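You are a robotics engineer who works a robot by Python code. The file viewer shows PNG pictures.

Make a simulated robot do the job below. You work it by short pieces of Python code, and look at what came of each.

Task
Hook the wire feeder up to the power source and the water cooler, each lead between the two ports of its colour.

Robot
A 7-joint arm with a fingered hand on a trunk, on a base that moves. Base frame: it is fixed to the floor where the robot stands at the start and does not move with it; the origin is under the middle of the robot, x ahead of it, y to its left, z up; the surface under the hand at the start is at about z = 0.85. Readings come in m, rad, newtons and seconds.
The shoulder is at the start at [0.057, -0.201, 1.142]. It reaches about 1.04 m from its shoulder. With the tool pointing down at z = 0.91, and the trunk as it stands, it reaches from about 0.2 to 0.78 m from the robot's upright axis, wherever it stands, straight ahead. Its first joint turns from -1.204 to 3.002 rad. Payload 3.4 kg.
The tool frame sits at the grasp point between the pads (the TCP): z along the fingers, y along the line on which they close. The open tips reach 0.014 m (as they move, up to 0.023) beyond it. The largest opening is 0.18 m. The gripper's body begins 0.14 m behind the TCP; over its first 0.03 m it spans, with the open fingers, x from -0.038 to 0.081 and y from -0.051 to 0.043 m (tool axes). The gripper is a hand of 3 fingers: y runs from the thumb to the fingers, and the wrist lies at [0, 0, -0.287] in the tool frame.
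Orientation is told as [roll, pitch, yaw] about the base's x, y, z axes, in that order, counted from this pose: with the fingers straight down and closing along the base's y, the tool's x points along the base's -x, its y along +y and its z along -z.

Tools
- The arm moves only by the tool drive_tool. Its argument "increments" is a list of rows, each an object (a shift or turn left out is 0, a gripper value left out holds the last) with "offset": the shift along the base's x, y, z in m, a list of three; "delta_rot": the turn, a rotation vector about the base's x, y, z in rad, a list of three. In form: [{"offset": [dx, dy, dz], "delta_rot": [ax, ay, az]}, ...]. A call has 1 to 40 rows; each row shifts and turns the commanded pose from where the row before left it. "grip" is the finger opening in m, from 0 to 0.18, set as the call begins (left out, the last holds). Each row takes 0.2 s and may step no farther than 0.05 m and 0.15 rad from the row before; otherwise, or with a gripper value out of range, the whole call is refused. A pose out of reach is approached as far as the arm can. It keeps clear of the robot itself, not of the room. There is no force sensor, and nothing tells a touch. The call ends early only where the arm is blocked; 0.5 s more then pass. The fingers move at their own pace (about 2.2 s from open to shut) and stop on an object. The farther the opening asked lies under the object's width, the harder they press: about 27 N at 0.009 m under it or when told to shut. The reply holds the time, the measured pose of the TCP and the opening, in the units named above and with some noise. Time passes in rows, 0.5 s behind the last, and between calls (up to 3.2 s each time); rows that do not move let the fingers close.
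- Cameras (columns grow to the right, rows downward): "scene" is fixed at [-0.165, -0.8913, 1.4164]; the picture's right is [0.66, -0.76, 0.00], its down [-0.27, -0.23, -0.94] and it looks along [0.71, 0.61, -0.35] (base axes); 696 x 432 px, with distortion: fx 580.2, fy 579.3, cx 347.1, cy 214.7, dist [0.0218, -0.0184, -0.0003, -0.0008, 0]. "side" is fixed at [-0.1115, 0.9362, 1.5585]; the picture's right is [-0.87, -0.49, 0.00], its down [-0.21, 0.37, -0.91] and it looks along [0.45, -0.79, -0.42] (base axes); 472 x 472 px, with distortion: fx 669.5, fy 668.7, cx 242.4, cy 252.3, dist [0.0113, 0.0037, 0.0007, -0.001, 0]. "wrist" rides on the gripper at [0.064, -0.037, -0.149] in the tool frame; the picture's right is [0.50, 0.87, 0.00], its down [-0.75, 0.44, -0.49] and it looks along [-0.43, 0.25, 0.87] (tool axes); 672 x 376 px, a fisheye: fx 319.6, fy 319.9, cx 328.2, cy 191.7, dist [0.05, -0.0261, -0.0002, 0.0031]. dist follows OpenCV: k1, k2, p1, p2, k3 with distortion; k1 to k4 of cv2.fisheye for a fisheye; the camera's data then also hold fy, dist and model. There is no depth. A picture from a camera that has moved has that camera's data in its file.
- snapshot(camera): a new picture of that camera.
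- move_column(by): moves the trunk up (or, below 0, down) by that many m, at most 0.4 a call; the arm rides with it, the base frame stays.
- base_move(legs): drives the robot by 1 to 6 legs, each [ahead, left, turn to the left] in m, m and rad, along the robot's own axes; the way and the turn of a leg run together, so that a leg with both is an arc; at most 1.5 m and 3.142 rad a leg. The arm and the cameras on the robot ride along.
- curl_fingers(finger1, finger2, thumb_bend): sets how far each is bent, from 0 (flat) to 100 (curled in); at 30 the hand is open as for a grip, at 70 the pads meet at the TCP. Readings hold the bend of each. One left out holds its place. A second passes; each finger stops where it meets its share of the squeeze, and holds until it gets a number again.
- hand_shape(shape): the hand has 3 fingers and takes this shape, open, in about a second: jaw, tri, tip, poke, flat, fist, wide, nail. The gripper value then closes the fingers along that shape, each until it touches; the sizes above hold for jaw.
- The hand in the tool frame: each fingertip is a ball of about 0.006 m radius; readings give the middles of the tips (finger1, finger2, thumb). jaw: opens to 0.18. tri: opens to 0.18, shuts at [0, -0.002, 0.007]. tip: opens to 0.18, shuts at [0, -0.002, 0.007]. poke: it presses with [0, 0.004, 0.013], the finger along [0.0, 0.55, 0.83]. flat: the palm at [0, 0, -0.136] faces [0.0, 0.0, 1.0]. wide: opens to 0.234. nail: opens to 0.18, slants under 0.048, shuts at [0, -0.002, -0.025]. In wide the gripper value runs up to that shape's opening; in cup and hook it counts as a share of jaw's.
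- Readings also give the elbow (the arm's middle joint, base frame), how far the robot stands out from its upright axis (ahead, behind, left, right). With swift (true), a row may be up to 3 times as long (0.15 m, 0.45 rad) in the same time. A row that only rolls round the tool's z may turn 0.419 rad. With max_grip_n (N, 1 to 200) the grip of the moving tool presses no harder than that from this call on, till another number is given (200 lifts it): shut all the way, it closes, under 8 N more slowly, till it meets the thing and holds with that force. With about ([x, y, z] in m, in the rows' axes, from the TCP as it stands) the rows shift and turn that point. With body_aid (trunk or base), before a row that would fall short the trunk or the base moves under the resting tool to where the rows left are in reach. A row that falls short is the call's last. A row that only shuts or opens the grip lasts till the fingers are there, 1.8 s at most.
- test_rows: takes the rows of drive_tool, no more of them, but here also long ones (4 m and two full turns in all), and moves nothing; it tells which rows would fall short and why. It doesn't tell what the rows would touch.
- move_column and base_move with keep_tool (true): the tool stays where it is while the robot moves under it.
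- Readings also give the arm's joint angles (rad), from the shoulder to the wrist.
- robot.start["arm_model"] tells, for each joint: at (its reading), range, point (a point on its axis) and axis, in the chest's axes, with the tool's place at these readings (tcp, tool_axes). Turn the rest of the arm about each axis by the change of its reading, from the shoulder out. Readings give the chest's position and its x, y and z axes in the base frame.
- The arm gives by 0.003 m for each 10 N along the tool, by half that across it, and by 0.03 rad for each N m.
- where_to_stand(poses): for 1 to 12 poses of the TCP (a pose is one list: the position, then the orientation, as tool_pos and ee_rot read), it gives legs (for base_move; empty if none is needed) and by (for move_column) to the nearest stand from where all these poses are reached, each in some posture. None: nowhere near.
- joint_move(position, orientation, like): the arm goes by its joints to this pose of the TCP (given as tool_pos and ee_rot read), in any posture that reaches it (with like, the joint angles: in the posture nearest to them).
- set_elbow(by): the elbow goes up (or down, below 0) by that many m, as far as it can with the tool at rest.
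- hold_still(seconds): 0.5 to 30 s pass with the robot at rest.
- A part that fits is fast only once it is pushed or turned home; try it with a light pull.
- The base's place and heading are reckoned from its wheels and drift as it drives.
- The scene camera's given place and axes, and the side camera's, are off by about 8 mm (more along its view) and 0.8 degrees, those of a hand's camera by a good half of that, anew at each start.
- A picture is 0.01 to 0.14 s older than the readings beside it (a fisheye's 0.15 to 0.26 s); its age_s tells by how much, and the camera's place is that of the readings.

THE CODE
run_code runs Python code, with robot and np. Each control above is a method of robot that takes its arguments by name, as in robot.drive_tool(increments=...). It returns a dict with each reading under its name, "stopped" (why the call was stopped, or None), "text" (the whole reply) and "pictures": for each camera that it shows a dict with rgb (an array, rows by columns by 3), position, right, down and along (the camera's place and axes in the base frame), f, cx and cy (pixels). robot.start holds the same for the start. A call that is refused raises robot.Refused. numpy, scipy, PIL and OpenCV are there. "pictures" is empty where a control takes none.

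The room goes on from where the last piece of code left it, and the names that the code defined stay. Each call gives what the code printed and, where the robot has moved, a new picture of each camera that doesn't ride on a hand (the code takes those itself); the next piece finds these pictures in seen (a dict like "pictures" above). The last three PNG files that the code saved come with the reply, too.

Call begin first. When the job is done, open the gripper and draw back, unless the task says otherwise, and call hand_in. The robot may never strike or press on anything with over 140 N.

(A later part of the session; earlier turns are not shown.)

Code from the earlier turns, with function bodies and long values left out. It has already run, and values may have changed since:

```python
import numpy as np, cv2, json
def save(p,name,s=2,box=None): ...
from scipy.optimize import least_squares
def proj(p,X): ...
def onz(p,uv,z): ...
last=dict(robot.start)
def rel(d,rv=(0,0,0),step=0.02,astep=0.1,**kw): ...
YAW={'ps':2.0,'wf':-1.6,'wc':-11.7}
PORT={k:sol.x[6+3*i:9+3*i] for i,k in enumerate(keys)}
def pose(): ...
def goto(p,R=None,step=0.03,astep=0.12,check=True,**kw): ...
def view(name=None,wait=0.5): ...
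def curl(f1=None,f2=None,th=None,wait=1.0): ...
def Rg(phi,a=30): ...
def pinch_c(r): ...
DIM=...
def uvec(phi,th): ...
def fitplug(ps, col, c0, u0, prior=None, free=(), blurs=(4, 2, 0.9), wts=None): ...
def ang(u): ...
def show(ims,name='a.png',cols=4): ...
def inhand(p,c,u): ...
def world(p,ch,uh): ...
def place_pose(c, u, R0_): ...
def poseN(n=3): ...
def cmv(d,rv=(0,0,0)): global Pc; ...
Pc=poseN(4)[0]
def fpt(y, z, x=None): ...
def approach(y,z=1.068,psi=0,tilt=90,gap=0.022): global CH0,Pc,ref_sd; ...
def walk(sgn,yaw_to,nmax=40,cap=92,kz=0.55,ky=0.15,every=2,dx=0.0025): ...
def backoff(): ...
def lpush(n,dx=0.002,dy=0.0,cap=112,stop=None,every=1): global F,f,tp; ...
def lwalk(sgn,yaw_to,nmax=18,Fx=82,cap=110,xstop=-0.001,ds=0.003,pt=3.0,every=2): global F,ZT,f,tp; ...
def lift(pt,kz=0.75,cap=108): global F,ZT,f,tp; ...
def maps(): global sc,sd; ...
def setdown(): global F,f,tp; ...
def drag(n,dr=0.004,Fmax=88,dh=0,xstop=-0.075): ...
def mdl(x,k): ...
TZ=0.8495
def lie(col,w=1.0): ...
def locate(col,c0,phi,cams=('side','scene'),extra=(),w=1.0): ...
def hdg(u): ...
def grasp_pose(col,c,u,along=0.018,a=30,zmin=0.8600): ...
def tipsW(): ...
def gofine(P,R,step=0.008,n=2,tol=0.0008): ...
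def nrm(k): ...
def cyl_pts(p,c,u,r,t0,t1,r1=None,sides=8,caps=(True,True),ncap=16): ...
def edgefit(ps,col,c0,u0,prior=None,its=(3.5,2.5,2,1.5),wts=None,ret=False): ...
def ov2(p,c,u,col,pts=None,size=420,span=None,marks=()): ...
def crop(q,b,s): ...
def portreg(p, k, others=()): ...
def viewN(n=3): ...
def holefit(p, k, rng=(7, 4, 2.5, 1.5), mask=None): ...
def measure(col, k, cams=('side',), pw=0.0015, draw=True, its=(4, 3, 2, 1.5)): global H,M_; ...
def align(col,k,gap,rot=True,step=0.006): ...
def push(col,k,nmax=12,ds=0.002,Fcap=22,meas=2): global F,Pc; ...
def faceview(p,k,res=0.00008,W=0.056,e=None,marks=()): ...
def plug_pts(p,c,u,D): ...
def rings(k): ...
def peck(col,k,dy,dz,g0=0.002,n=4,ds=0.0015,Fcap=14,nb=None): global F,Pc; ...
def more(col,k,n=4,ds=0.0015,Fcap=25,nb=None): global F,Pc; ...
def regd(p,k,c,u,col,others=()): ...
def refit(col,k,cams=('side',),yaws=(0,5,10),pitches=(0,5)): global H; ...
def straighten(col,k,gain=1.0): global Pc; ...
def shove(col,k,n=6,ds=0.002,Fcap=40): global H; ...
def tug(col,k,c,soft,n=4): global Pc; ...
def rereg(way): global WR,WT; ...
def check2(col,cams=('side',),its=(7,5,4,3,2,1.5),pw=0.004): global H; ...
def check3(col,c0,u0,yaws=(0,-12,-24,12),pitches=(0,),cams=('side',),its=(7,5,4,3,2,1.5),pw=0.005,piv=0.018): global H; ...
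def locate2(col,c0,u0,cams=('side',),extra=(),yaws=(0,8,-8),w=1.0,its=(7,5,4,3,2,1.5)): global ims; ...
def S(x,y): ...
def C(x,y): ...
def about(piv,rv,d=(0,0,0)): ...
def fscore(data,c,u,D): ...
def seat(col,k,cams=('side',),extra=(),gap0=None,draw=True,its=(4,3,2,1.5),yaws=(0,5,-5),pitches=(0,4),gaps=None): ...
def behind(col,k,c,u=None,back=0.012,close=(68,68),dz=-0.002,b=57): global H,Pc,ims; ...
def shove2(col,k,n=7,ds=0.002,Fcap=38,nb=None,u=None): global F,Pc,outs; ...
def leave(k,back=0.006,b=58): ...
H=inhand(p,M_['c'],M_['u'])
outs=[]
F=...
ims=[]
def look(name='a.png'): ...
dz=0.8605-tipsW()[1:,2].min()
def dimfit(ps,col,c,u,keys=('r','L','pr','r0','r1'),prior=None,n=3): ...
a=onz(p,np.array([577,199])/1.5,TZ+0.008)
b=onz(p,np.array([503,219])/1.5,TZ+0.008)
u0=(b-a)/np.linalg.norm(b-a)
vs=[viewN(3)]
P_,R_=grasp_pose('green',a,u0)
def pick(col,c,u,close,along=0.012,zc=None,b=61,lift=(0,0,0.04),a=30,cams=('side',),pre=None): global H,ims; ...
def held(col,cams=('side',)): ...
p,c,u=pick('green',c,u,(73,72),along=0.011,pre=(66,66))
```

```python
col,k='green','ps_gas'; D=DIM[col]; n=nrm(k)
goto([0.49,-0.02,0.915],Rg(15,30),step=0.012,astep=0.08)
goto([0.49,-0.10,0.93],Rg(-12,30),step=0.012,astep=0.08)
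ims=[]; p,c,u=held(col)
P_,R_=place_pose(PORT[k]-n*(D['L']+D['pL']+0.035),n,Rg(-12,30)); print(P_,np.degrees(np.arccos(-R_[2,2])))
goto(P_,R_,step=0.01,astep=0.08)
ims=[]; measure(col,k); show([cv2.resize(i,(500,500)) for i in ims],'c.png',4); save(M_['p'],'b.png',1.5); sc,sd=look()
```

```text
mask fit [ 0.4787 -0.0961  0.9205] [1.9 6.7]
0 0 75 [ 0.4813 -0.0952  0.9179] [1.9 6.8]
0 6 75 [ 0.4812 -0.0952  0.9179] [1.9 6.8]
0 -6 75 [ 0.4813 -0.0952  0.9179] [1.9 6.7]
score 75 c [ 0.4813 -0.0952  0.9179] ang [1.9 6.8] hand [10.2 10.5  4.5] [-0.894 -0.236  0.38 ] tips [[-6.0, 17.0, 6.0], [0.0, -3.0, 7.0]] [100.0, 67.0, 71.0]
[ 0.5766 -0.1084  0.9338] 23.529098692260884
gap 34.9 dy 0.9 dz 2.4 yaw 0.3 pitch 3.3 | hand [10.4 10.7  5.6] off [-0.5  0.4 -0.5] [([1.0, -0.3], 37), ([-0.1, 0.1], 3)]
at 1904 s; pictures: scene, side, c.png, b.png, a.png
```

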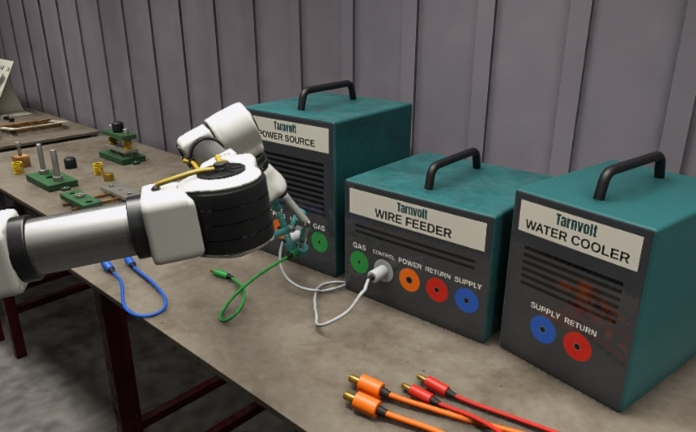

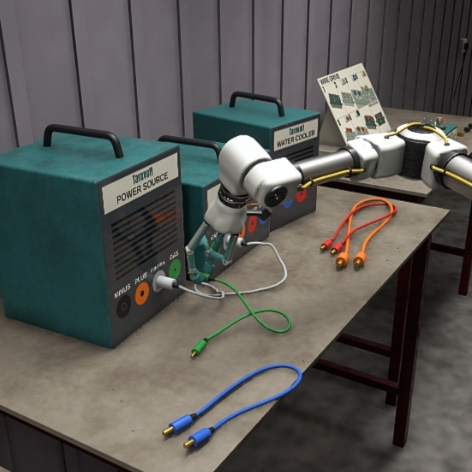

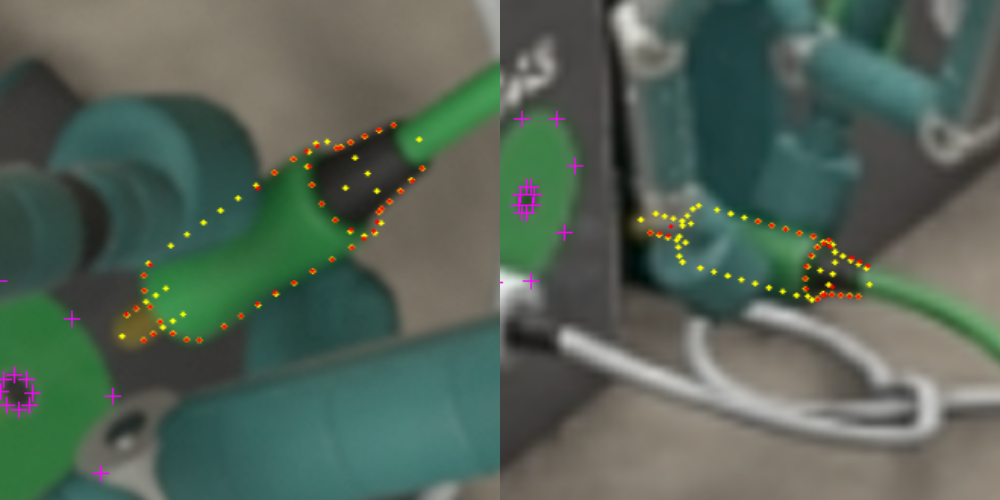

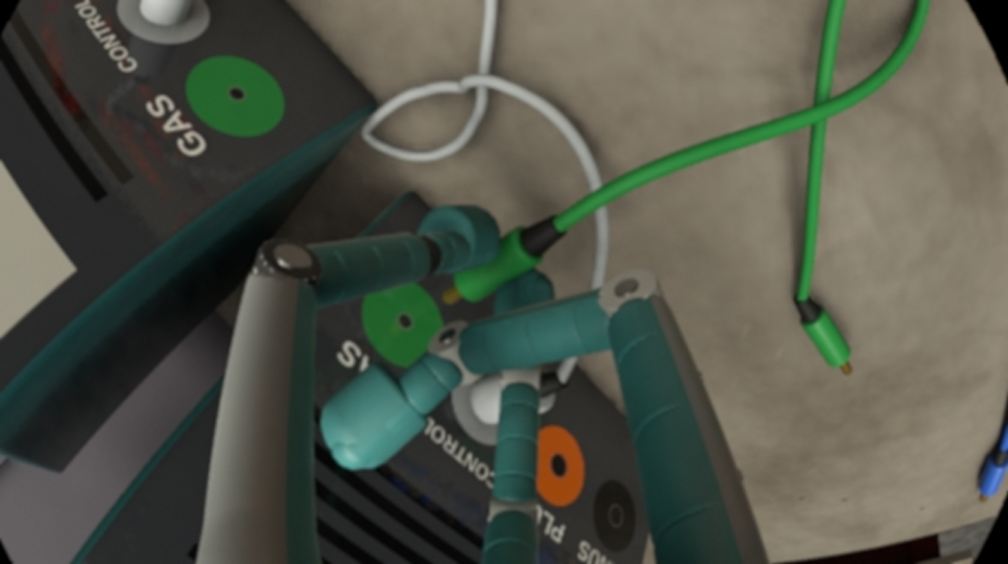

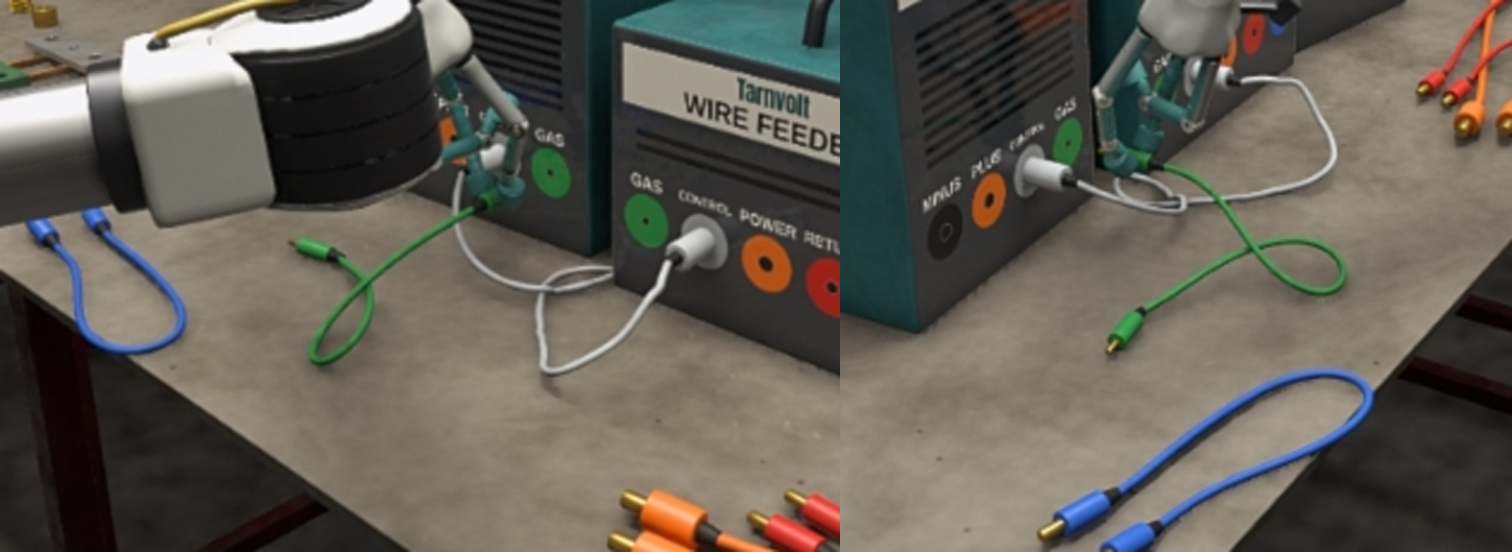

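```python
ims=[]
align(col,k,0.015); measure(col,k)
align(col,k,0.006); measure(col,k); print(np.degrees(np.arccos(-M_['p']['tR'][2,2])))
show([cv2.resize(i,(450,450)) for i in ims],'a.png',4); show([faceview(M_['p'],k,res=0.00008,W=0.04,e=holefit(M_['p'],k)[0])],'b.png')
```

```text
gap 14.9 dy 1.0 dz 1.1 yaw 0.2 pitch 0.6 | hand [10.7 10.6  5.3] off [-0.7 -0.3 -0.9] [([0.9, -1.5], 32), ([-0.1, 0.1], 2)]
gap 5.0 dy 1.4 dz -0.1 yaw 0.3 pitch 0.1 | hand [10.9 10.6  5.1] off [-0.9 -1.5 -1.4] [([0.3, -3.5], 27), ([-0.1, 0.1], 2)]
19.95819031320473
at 1907 s; pictures: scene, side, a.png, b.png
```

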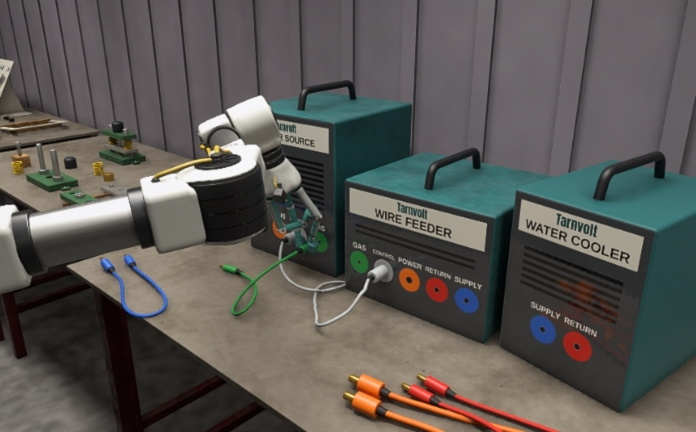

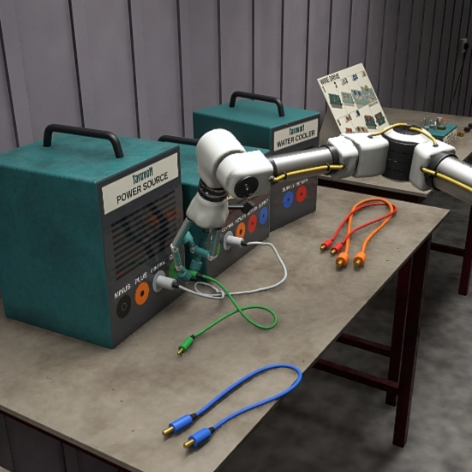

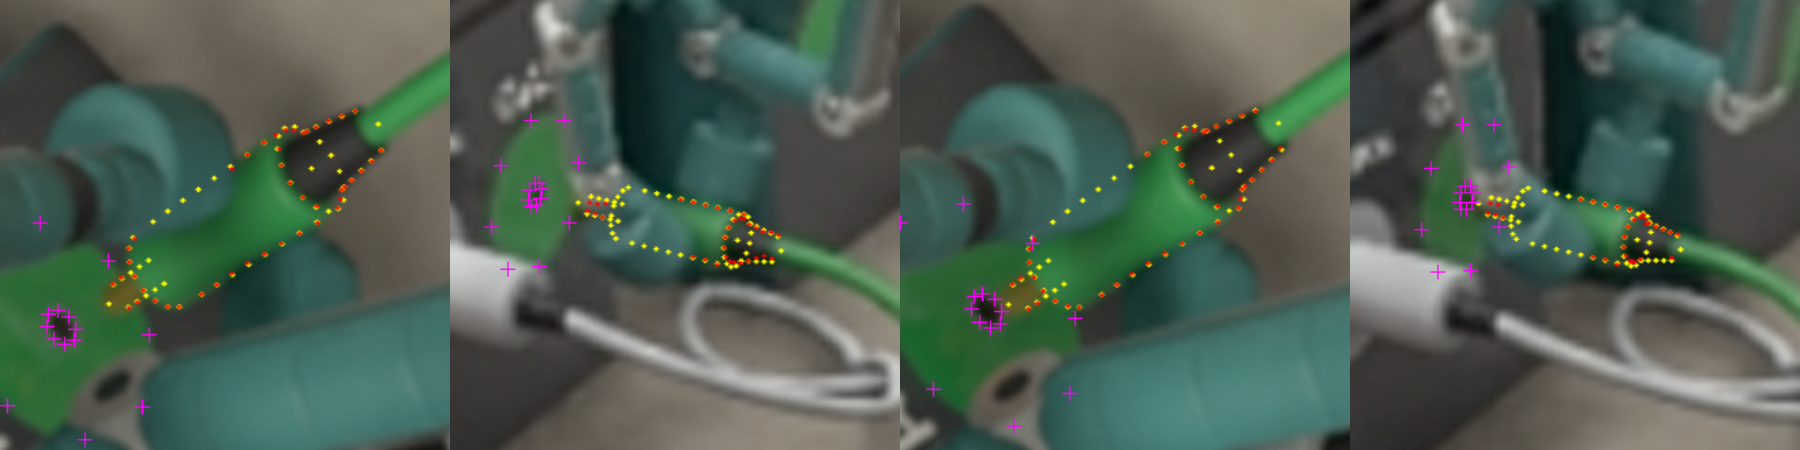

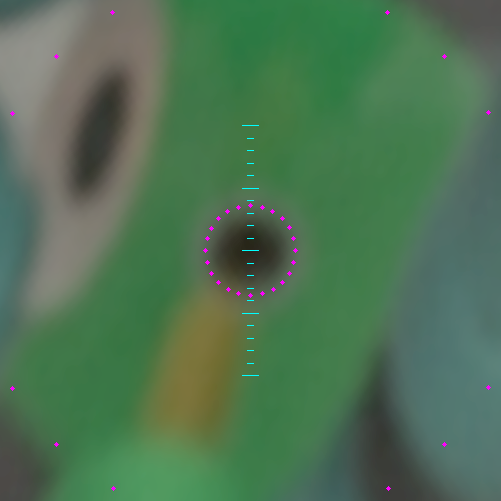

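```python
def peck2(col,k,dy,dz,g0=0.002,n=4,ds=0.0015,Fcap=14,nb=None,first=True):
    global Pc,F,outs,E_
    nn=nrm(k); lf=np.cross([0,0,1.],nn); D=DIM[col]
    if first:
        rel(nn*(M_['gap']-g0)+lf*(dy-M_['dy'])+np.array([0,0,dz-M_['dz']]),step=0.004); Pc=poseN(4)[0]
    P0=Pc.copy(); outs=[]
    for i in range(n+1):
        if i: F,tp=cmv(nn*ds)
        p=viewN(3); tp,tR=p['tp'],p['tR']; lag=Pc-tp; F=tR@(np.array([6667,6667,3333])*(tR.T@lag))
        c,u=world(p,*H); q=regd(p,k,c,u,col); e=None if q['reg'][0] is None else np.array(q['reg'][0])
        print('cmd %.1f moved %.1f'%(i*ds*1e3,(tp-P0)@nn*1e3),'F',F.round(),(np.array(last['fingertips'][1:])*1e3).round().astype(int).tolist(),q['reg'])
        outs.append(faceview(p,k,res=0.0001,W=0.035,e=e))
        if F@nn>Fcap: break
    show(outs,'a.png',4)
peck2(col,k,0,0.0003,n=3)
```

```text
cmd 0.0 moved 0.0 F [ 0. -0.  0.] [[-5, 16, 7], [0, -3, 7]] ([-1.5, -1.8], 21)
cmd 1.5 moved 2.5 F [-5. -8.  3.] [[-5, 16, 7], [0, -3, 7]] ([-0.8, -1.2], 19)
cmd 3.0 moved 3.0 F [ -0. -11.  -2.] [[-5, 16, 7], [0, -3, 7]] ([-0.7, 2.0], 16)
cmd 4.5 moved 3.3 F [ 9. -6.  7.] [[-5, 18, 7], [0, -3, 7]] ([1.8, -1.1], 10)
at 1911 s; pictures: scene, side, a.png
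```

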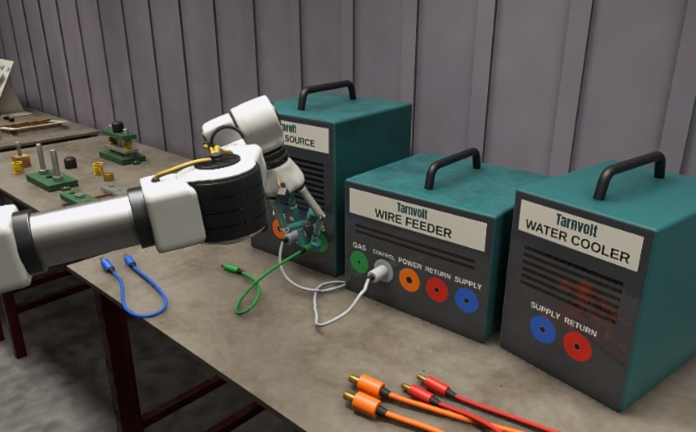

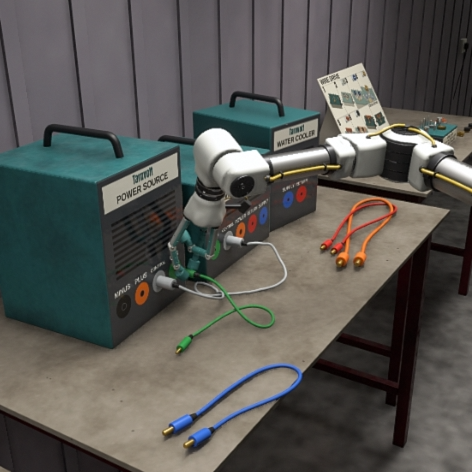

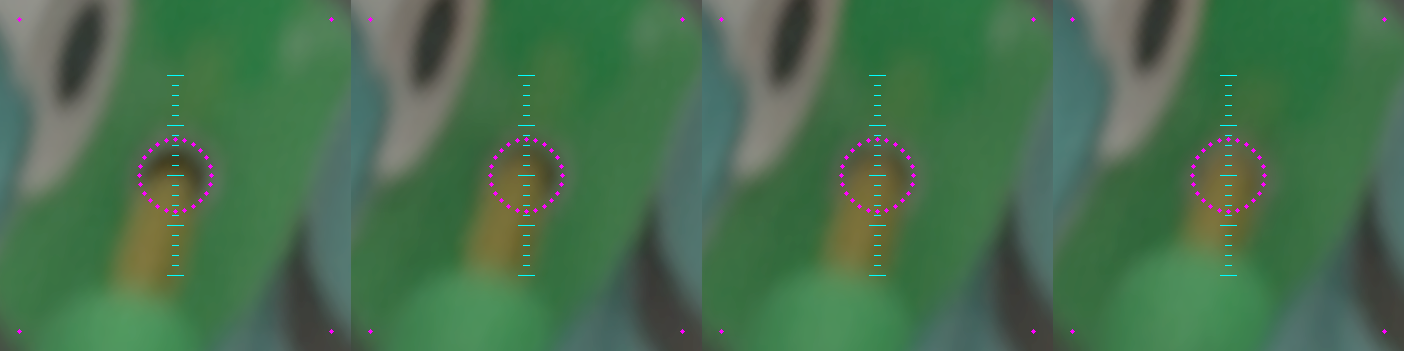

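```python
peck2(col,k,0,0,n=6,first=False,Fcap=22); ims=[]; measure(col,k,pw=0.003); show([cv2.resize(i,(450,450)) for i in ims],'b.png',4)
```

```text
cmd 0.0 moved -1.2 F [ 9. -5.  7.] [[-5, 18, 7], [0, -3, 7]] ([1.6, -1.2], 11)
cmd 1.5 moved 0.3 F [ 7. -4. -1.] [[-5, 18, 7], [0, -3, 7]] (None, 0)
cmd 3.0 moved 0.3 F [17. -0.  4.] [[-5, 18, 7], [0, -3, 7]] ([1.0, -0.7], 9)
cmd 4.5 moved 1.5 F [20. -9.  5.] [[-5, 18, 7], [1, -3, 6]] (None, 0)
cmd 6.0 moved 3.3 F [17.  1.  1.] [[-5, 18, 7], [1, -3, 6]] ([-0.0, -0.8], -7)
cmd 7.5 moved 5.2 F [15. -6.  3.] [[-5, 18, 7], [1, -3, 6]] ([1.6, -0.1], -7)
cmd 9.0 moved 6.6 F [15. -2.  1.] [[-5, 18, 7], [1, -3, 6]] ([0.9, -0.5], -8)
gap -8.1 dy -0.6 dz 1.4 yaw 0.4 pitch 1.4 | hand [11.7 11.7  5.6] off [-0.5  0.  -0.4] [([0.8, -0.7], -8), ([-0.1, 0.1], 2)]
at 1920 s; pictures: scene, side, a.png, b.png
```

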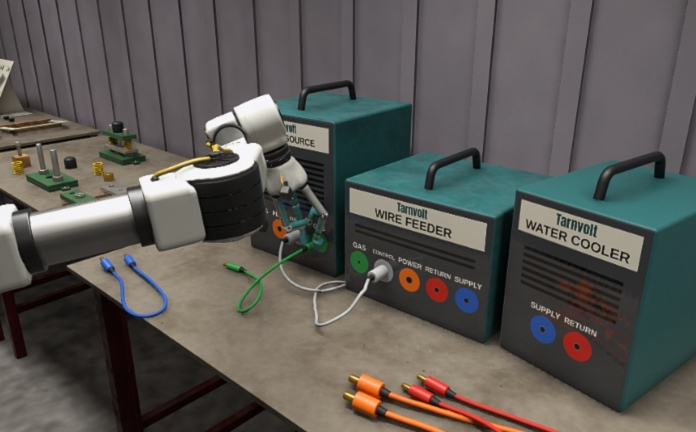

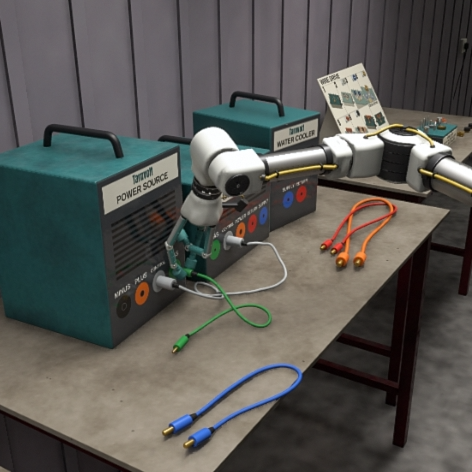

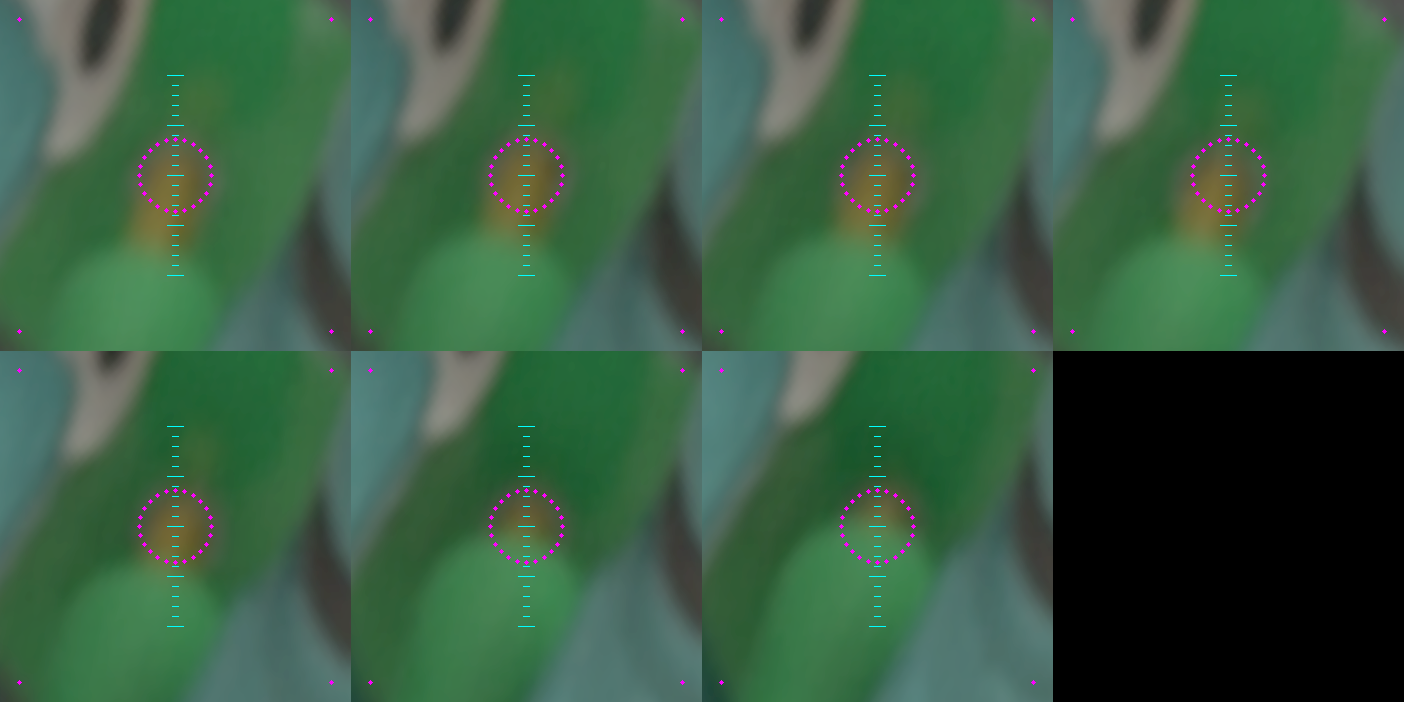

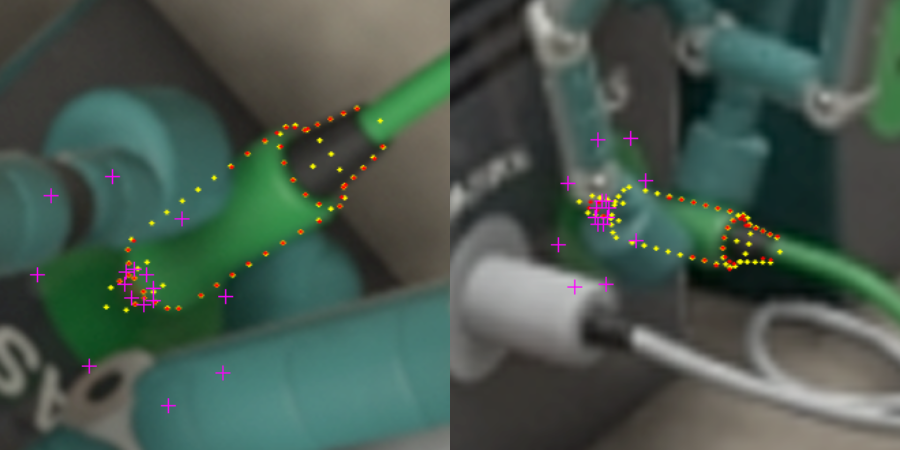

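```python
peck2(col,k,0,0,n=6,first=False,Fcap=27); ims=[]; measure(col,k,pw=0.003); show([cv2.resize(i,(450,450)) for i in ims],'b.png',4); print(tipsW())
```

```text
cmd 0.0 moved -2.4 F [15. -1.  2.] [[-5, 18, 7], [1, -3, 6]] ([0.8, -0.6], -9)
cmd 1.5 moved -1.6 F [20. -3.  5.] [[-3, 19, 7], [1, -3, 6]] ([1.5, -0.4], -10)
cmd 3.0 moved -1.1 F [27. -4.  7.] [[-3, 19, 7], [1, -3, 6]] ([1.5, -0.8], -10)
cmd 4.5 moved -0.4 F [31.  4.  8.] [[-3, 19, 7], [0, -3, 5]] ([0.1, -1.6], -9)
gap -8.9 dy -0.5 dz 1.2 yaw 0.2 pitch 1.8 | hand [12.7 12.1  4.9] off [-0.4 -0.7 -0.6] [([0.1, -1.6], -9), ([-0.1, 0.1], 2)]
[[ 0.6422 -0.1083  1.0145]
 [ 0.6231 -0.0903  0.9239]
 [ 0.6255 -0.1121  0.9295]]
at 1924 s; pictures: scene, side, a.png, b.png
```

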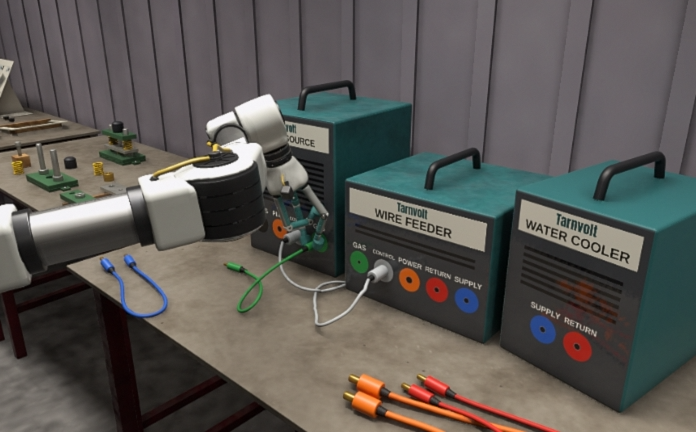

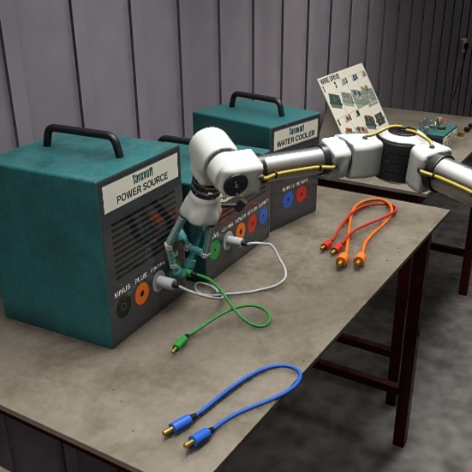

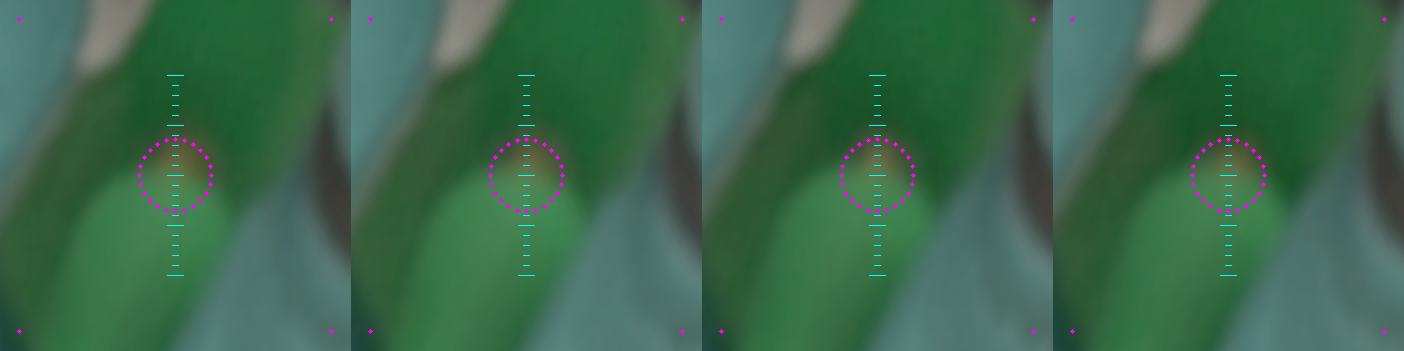

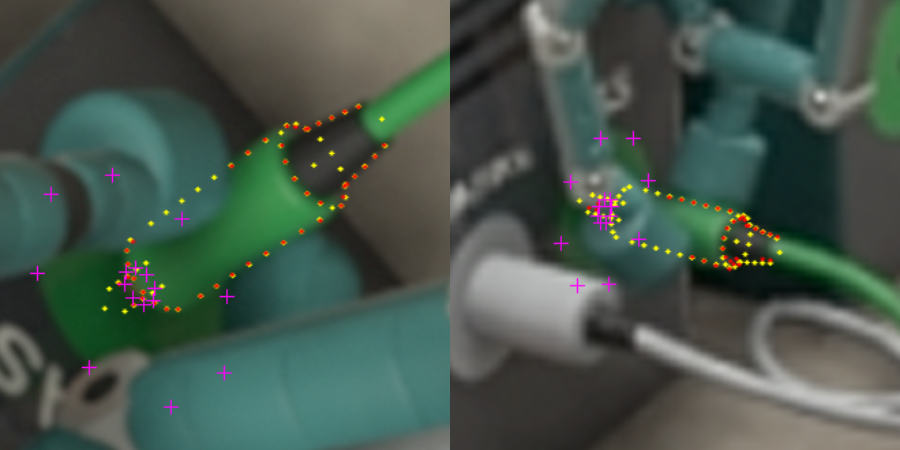

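```python
F,tp=cmv(-n*0.003); print(F.round()); lf=np.cross([0,0,1.],n); ims=[]
for i in range(2):
    piv=tipsW()[1:].mean(0); c,u=M_['c'],M_['u']
    F,tp=about(piv,-lf*np.radians(6)+np.array([0,0,np.radians(2)])); p=view(); H=inhand(p,c,u)
    print(F.round(),(np.array(last['fingertips'][1:])*1e3).round().tolist()); measure(col,k,pw=0.003)
print(tipsW())
peck2(col,k,0,0,n=6,first=False,Fcap=29); measure(col,k,pw=0.003); show([cv2.resize(i,(400,400)) for i in ims],'b.png',4)
```

```text
[12.  1.  2.]
[18. -2.  8.] [[-3.0, 19.0, 7.0], [0.0, -3.0, 5.0]]
gap -9.1 dy -0.8 dz 1.4 yaw 0.4 pitch 2.7 | hand [12.1 12.2  3.7] off [-1.  -0.1 -1.1] [([1.7, -1.7], -9), ([-0.1, 0.1], 2)]
[11.  1.  1.] [[-3.0, 19.0, 7.0], [0.0, -3.0, 5.0]]
gap -9.1 dy -1.5 dz 1.8 yaw -0.3 pitch 3.3 | hand [11.3 12.6  2.9] off [0.3 0.5 0.6] [([-0.3, 1.3], -6), ([-0.1, 0.1], 2)]
[[ 0.624  -0.108   1.0175]
 [ 0.6229 -0.0901  0.9249]
 [ 0.6255 -0.1118  0.9309]]
cmd 0.0 moved -2.0 F [11.  1.  1.] [[-3, 19, 7], [0, -3, 5]] (None, 0)
cmd 1.5 moved -1.7 F [18.  3.  2.] [[-3, 19, 7], [0, -3, 5]] ([-0.7, 1.2], -7)
cmd 3.0 moved -1.4 F [25.  7.  4.] [[-3, 19, 7], [0, -2, 5]] (None, 0)
cmd 4.5 moved 0.5 F [24. 11.  7.] [[-4, 20, 7], [0, -2, 5]] ([-1.1, -0.7], -6)
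cmd 6.0 moved 1.7 F [24.  3.  4.] [[-4, 20, 7], [0, -2, 5]] ([-0.6, 0.9], -6)
cmd 7.5 moved 1.1 F [38.  6. 13.] [[-2, 19, 6], [0, -2, 5]] ([1.1, -1.4], -6)
gap -10.2 dy -0.6 dz 1.3 yaw -0.1 pitch 3.1 | hand [13.8 14.1  1.8] off [-0.6 -0.3 -0.9] [([1.0, -1.5], -6), ([-0.1, 0.1], 2)]
at 1934 s; pictures: scene, side, a.png, b.png
```

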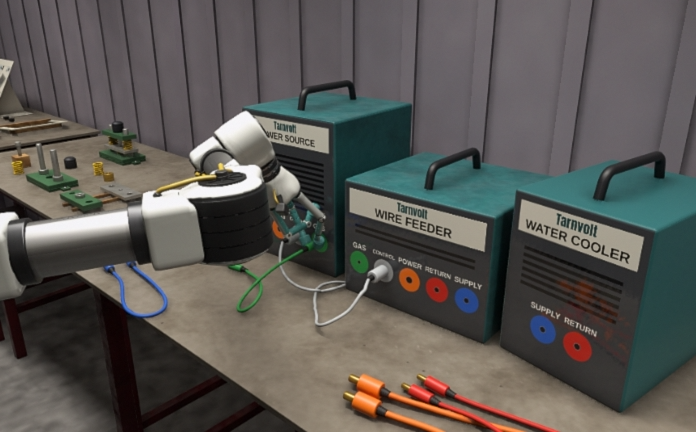

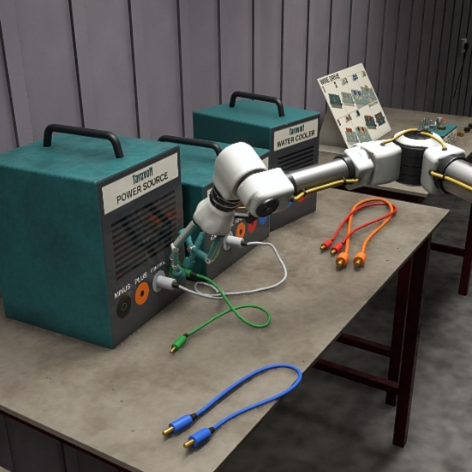

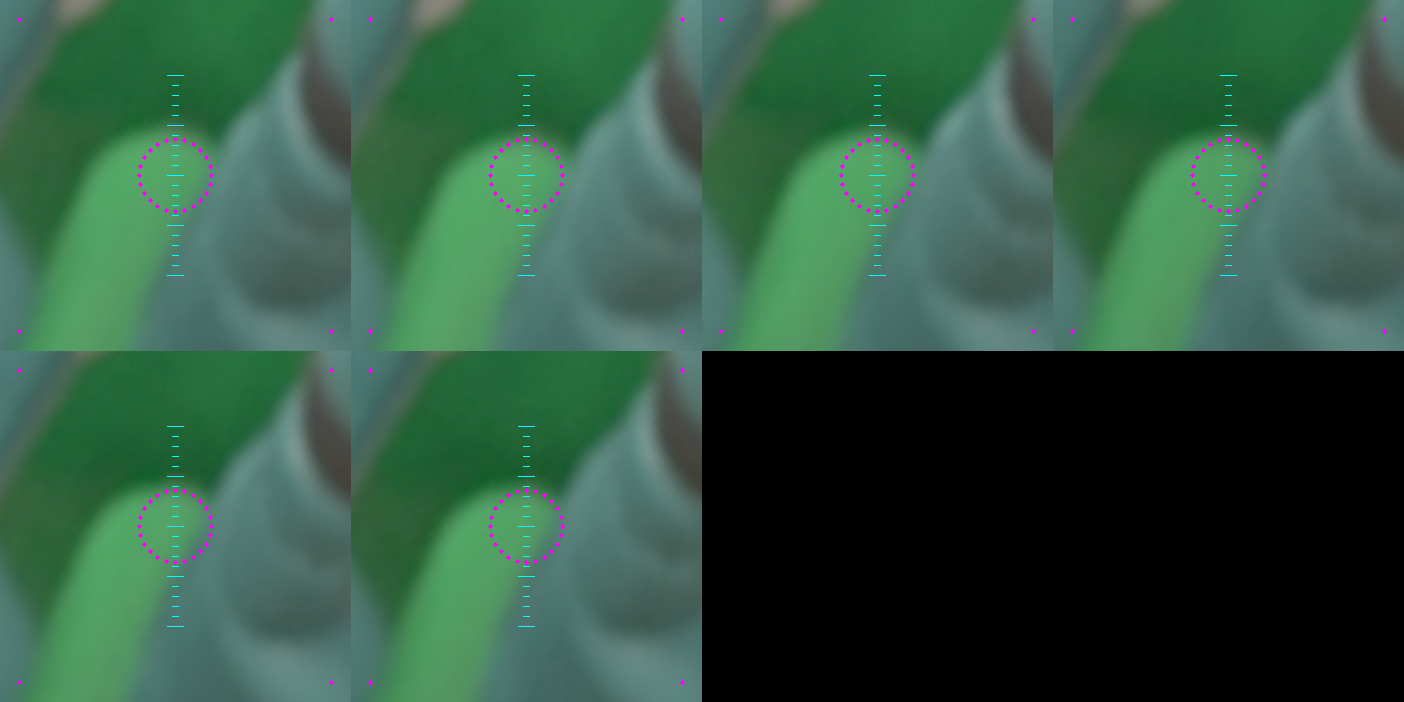

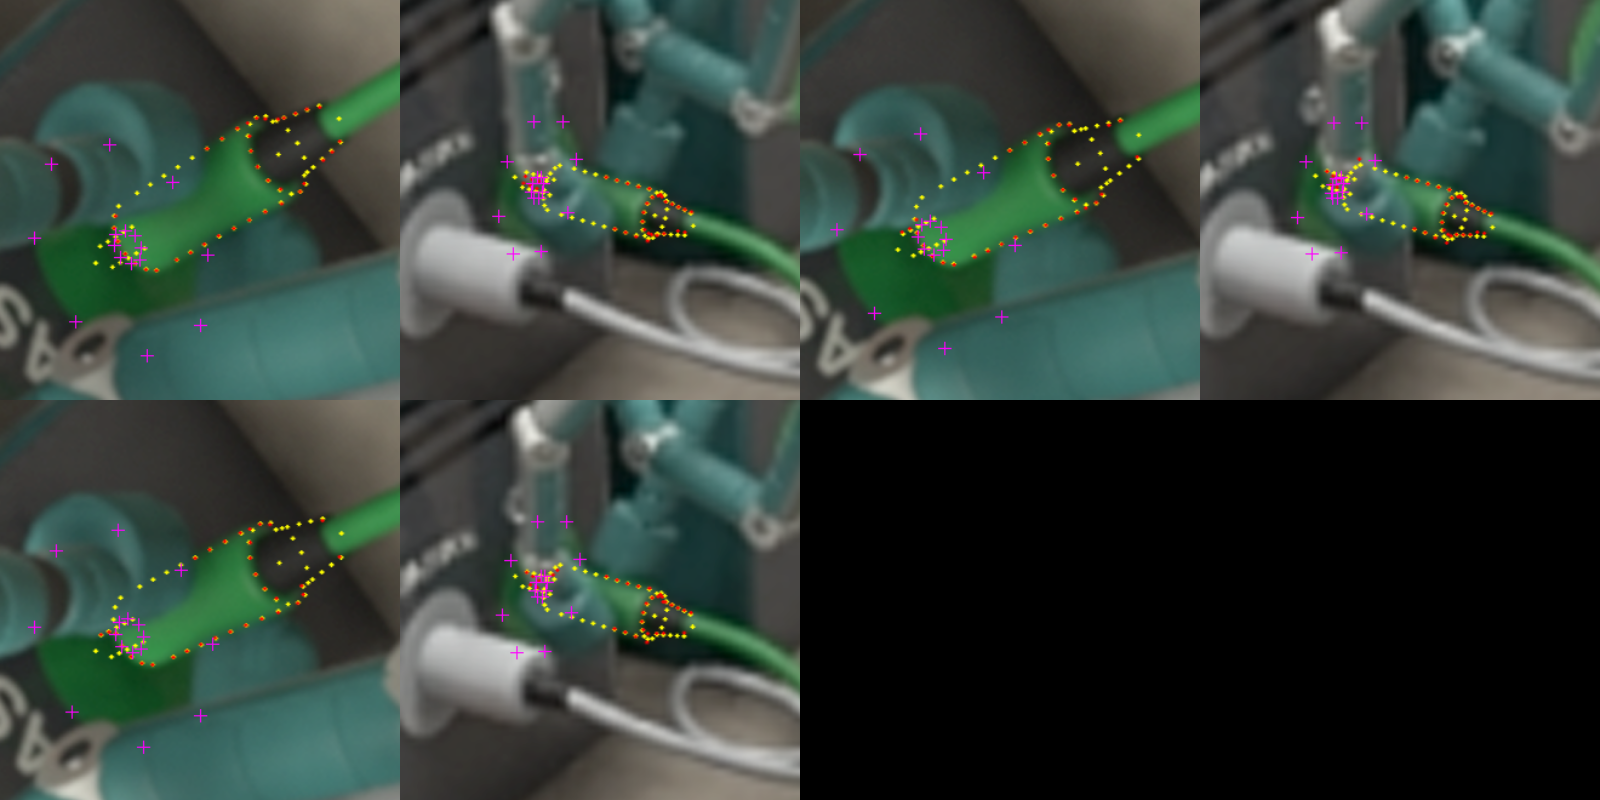

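```python
def nudge(col,k,ds,draw=True):
    global Pc,F,H,ims
    for d in ds:
        c,u=M_['c'],M_['u']; F,tp=cmv(np.array(d,float)); p=view(); H=(0.5*H[0]+0.5*inhand(p,c,u)[0],H[1])
        print('F',F.round(),(np.array(last['fingertips'][1:])*1e3).round().astype(int).tolist(),end=' '); measure(col,k,pw=0.003,draw=draw)
        if F@nrm(k)>45: break
ims=[]; nudge(col,k,[[0,0,0.0012],[0,0,0.0012]]); show([cv2.resize(i,(400,400)) for i in ims],'b.png',4)
```

```text
F [32.  5. 10.] [[0, 20, 6], [0, -2, 5]] gap -9.3 dy -1.0 dz 1.9 yaw 0.1 pitch 3.2 | hand [16.5 13.7  2.1] off [0. 0. 0.] [(None, 0), ([-0.1, 0.1], 2)]
F [28. -2.  9.] [[0, 19, 6], [0, -2, 5]] gap -8.5 dy -2.7 dz 1.5 yaw -0.8 pitch 3.0 | hand [17.3 13.2  1.1] off [0. 0. 0.] [(None, 0), ([-0.1, 0.1], 2)]
at 1938 s; pictures: scene, side, b.png
```

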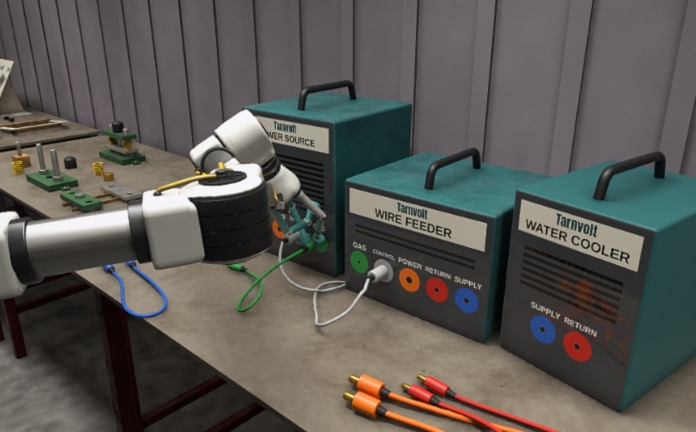

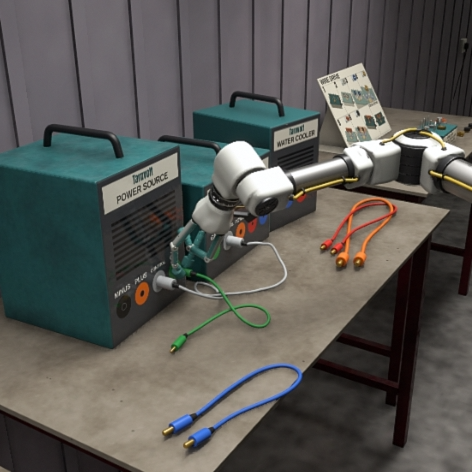

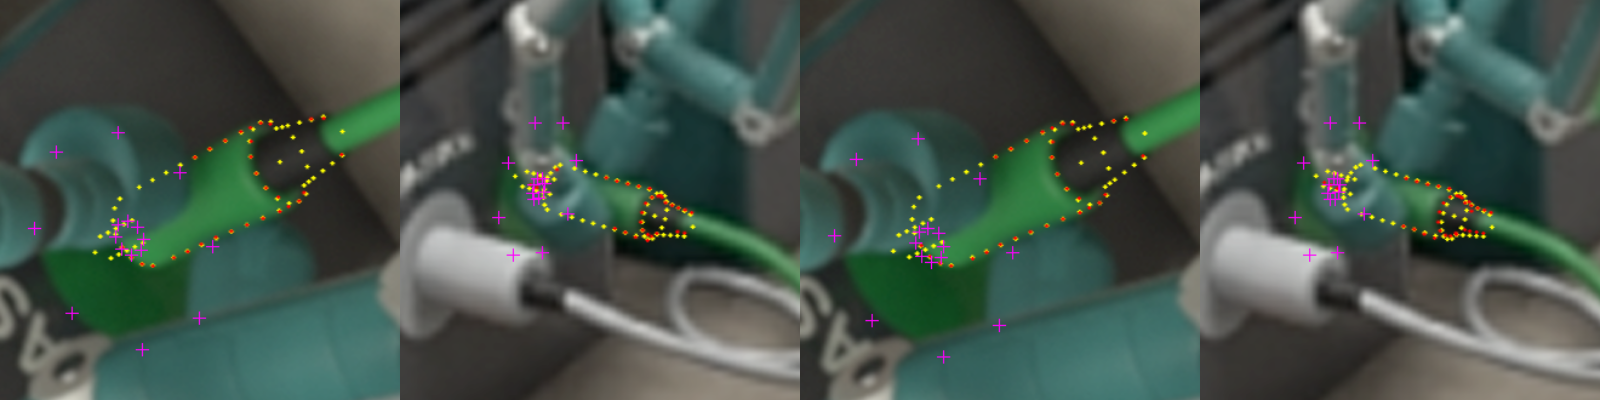

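```python
def leave(k,back=0.010,b=59,up=0.032,b1=65):
    n=nrm(k); tp=poseN(3)[0]; rel((tp-Pc)-n*0.001,step=0.004); bd=last['bend']
    curl(None,min(b1,bd[1]-3),min(b1,bd[2]-4),wait=0.5); rel(-n*back,step=0.004); curl(None,b,b,wait=0.5); rel([0,0,up],step=0.008)
leave(k,back=0.014); c,u,g=seat(col,k,gap0=0.005,yaws=(0,3,-3),pitches=(0,3))
```

```text
ps_gas body to face 5.9 mm, yaw 0.6 pitch 2.7 score 80 [(np.int64(80), np.float64(5.9)), (np.int64(78), np.float64(5.9)), (np.int64(79), np.float64(6.0)), (np.int64(78), np.float64(6.0)), (np.int64(80), np.float64(6.0)), (np.int64(79), np.float64(5.9))] [([0.6, 0.3], 21), ([-0.1, 0.1], 2)]
at 1945 s; pictures: scene, side, a.png
```

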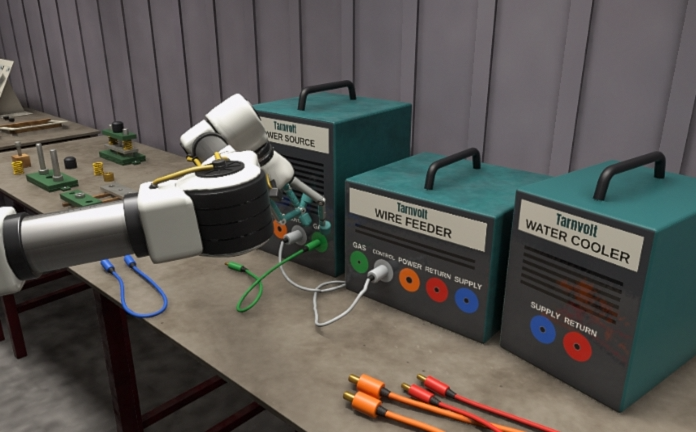

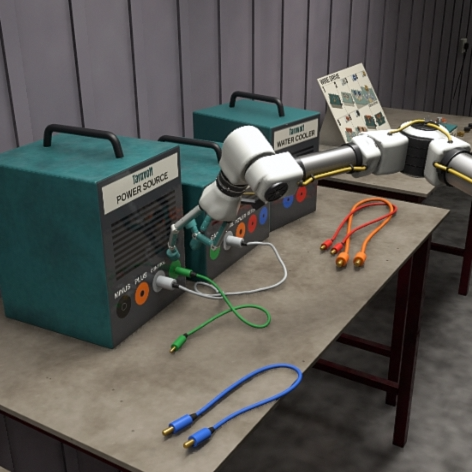

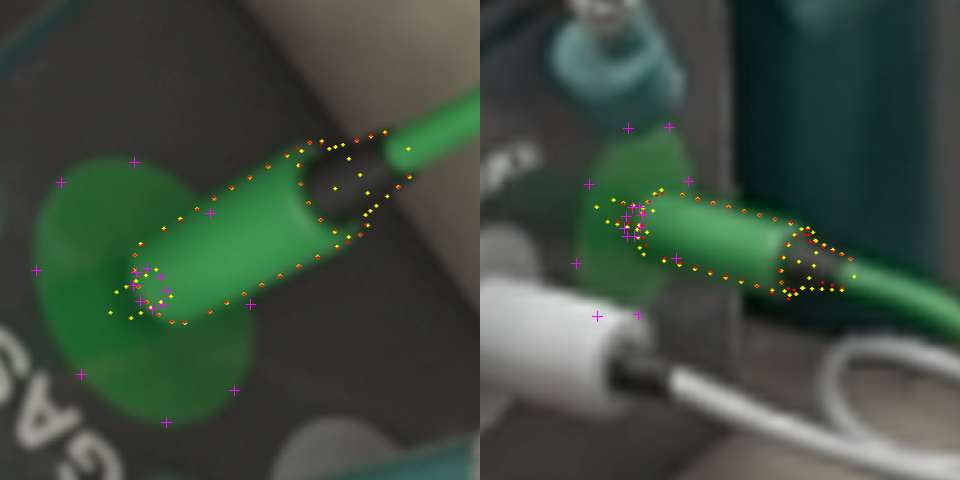

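```python
def behind(col,k,c,u=None,back=0.011,close=(72,72),dz=0.0,b=60,yaw=0):
    global Pc,H,ims
    n=nrm(k); u=n if u is None else u; R_=Rg(YAW[k[:2]]+yaw,30); G=c-u*back+[0,0,dz]; P_=G-R_@pinch_c(0.003)
    tp=pose()[0]; goto([P_[0],P_[1],max(tp[2],P_[2]+0.028)],R_,step=0.008,astep=0.08)
    curl(None,b,b,wait=0.5)
    goto(P_+[0,0,0.012],R_,step=0.008,astep=0.08); gofine(P_,R_,step=0.005,n=1)
    p=view(); H=inhand(p,c,u); ims=[]; measure(col,k,pw=0.003)
    p=M_['p']; d=(M_['c']-M_['u']*back+[0,0,dz])-R_@pinch_c(0.003)-p['tp']
    if np.linalg.norm(d)>0.001: rel(d,step=0.004); H=(H[0]-R_.T@d,H[1])
    curl(None,*close); Pc=poseN(4)[0]; measure(col,k,pw=0.003); print((np.array(last['fingertips'][1:])*1e3).round().tolist(),last['bend'],((tipsW()[1:]-M_['c'])*1e3).round(1).tolist())
behind(col,k,c,u); show([cv2.resize(i,(400,400)) for i in ims],'b.png',4)
shove2(col,k,n=6,Fcap=36)
```

```text
gap -9.6 dy -0.1 dz 2.1 yaw 0.5 pitch 3.7 | hand [-12.7  -7.9  14. ] off [0.1 0.2 0.2] [([-0.0, 0.5], 13), ([-0.1, 0.1], 2)]
gap -9.3 dy 0.1 dz 2.2 yaw -1.1 pitch 3.7 | hand [-11.9  -4.8  11.4] off [ 0.3 -0.8 -0.1] [([-0.8, -1.1], 11), ([-0.1, 0.1], 2)]
[[-8.0, 7.0, 7.0], [0.0, -7.0, 8.0]] [100.0, 69.0, 70.0] [[-10.6, 6.7, -0.7], [-9.5, -9.0, -2.1]]
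moved [-0.1 -0.2  0.4] F [12.  2.  1.] [[-8, 7, 7], [0, -7, 8]]
moved [-0.2  1.  -1.6] F [27. -6. 13.] [[-8, 7, 7], [0, -7, 7]]
moved [ 1.   0.5 -1.9] F [32. -2. 15.] [[-6, 8, 7], [0, -6, 7]]
moved [ 2.7  1.5 -1.2] F [33. -8. 13.] [[-6, 8, 7], [1, -6, 8]]
moved [ 4.  -0.2 -1.7] F [38.  4. 16.] [[-4, 8, 7], [0, -4, 5]]
at 1961 s; pictures: scene, side, b.png, a.png
```

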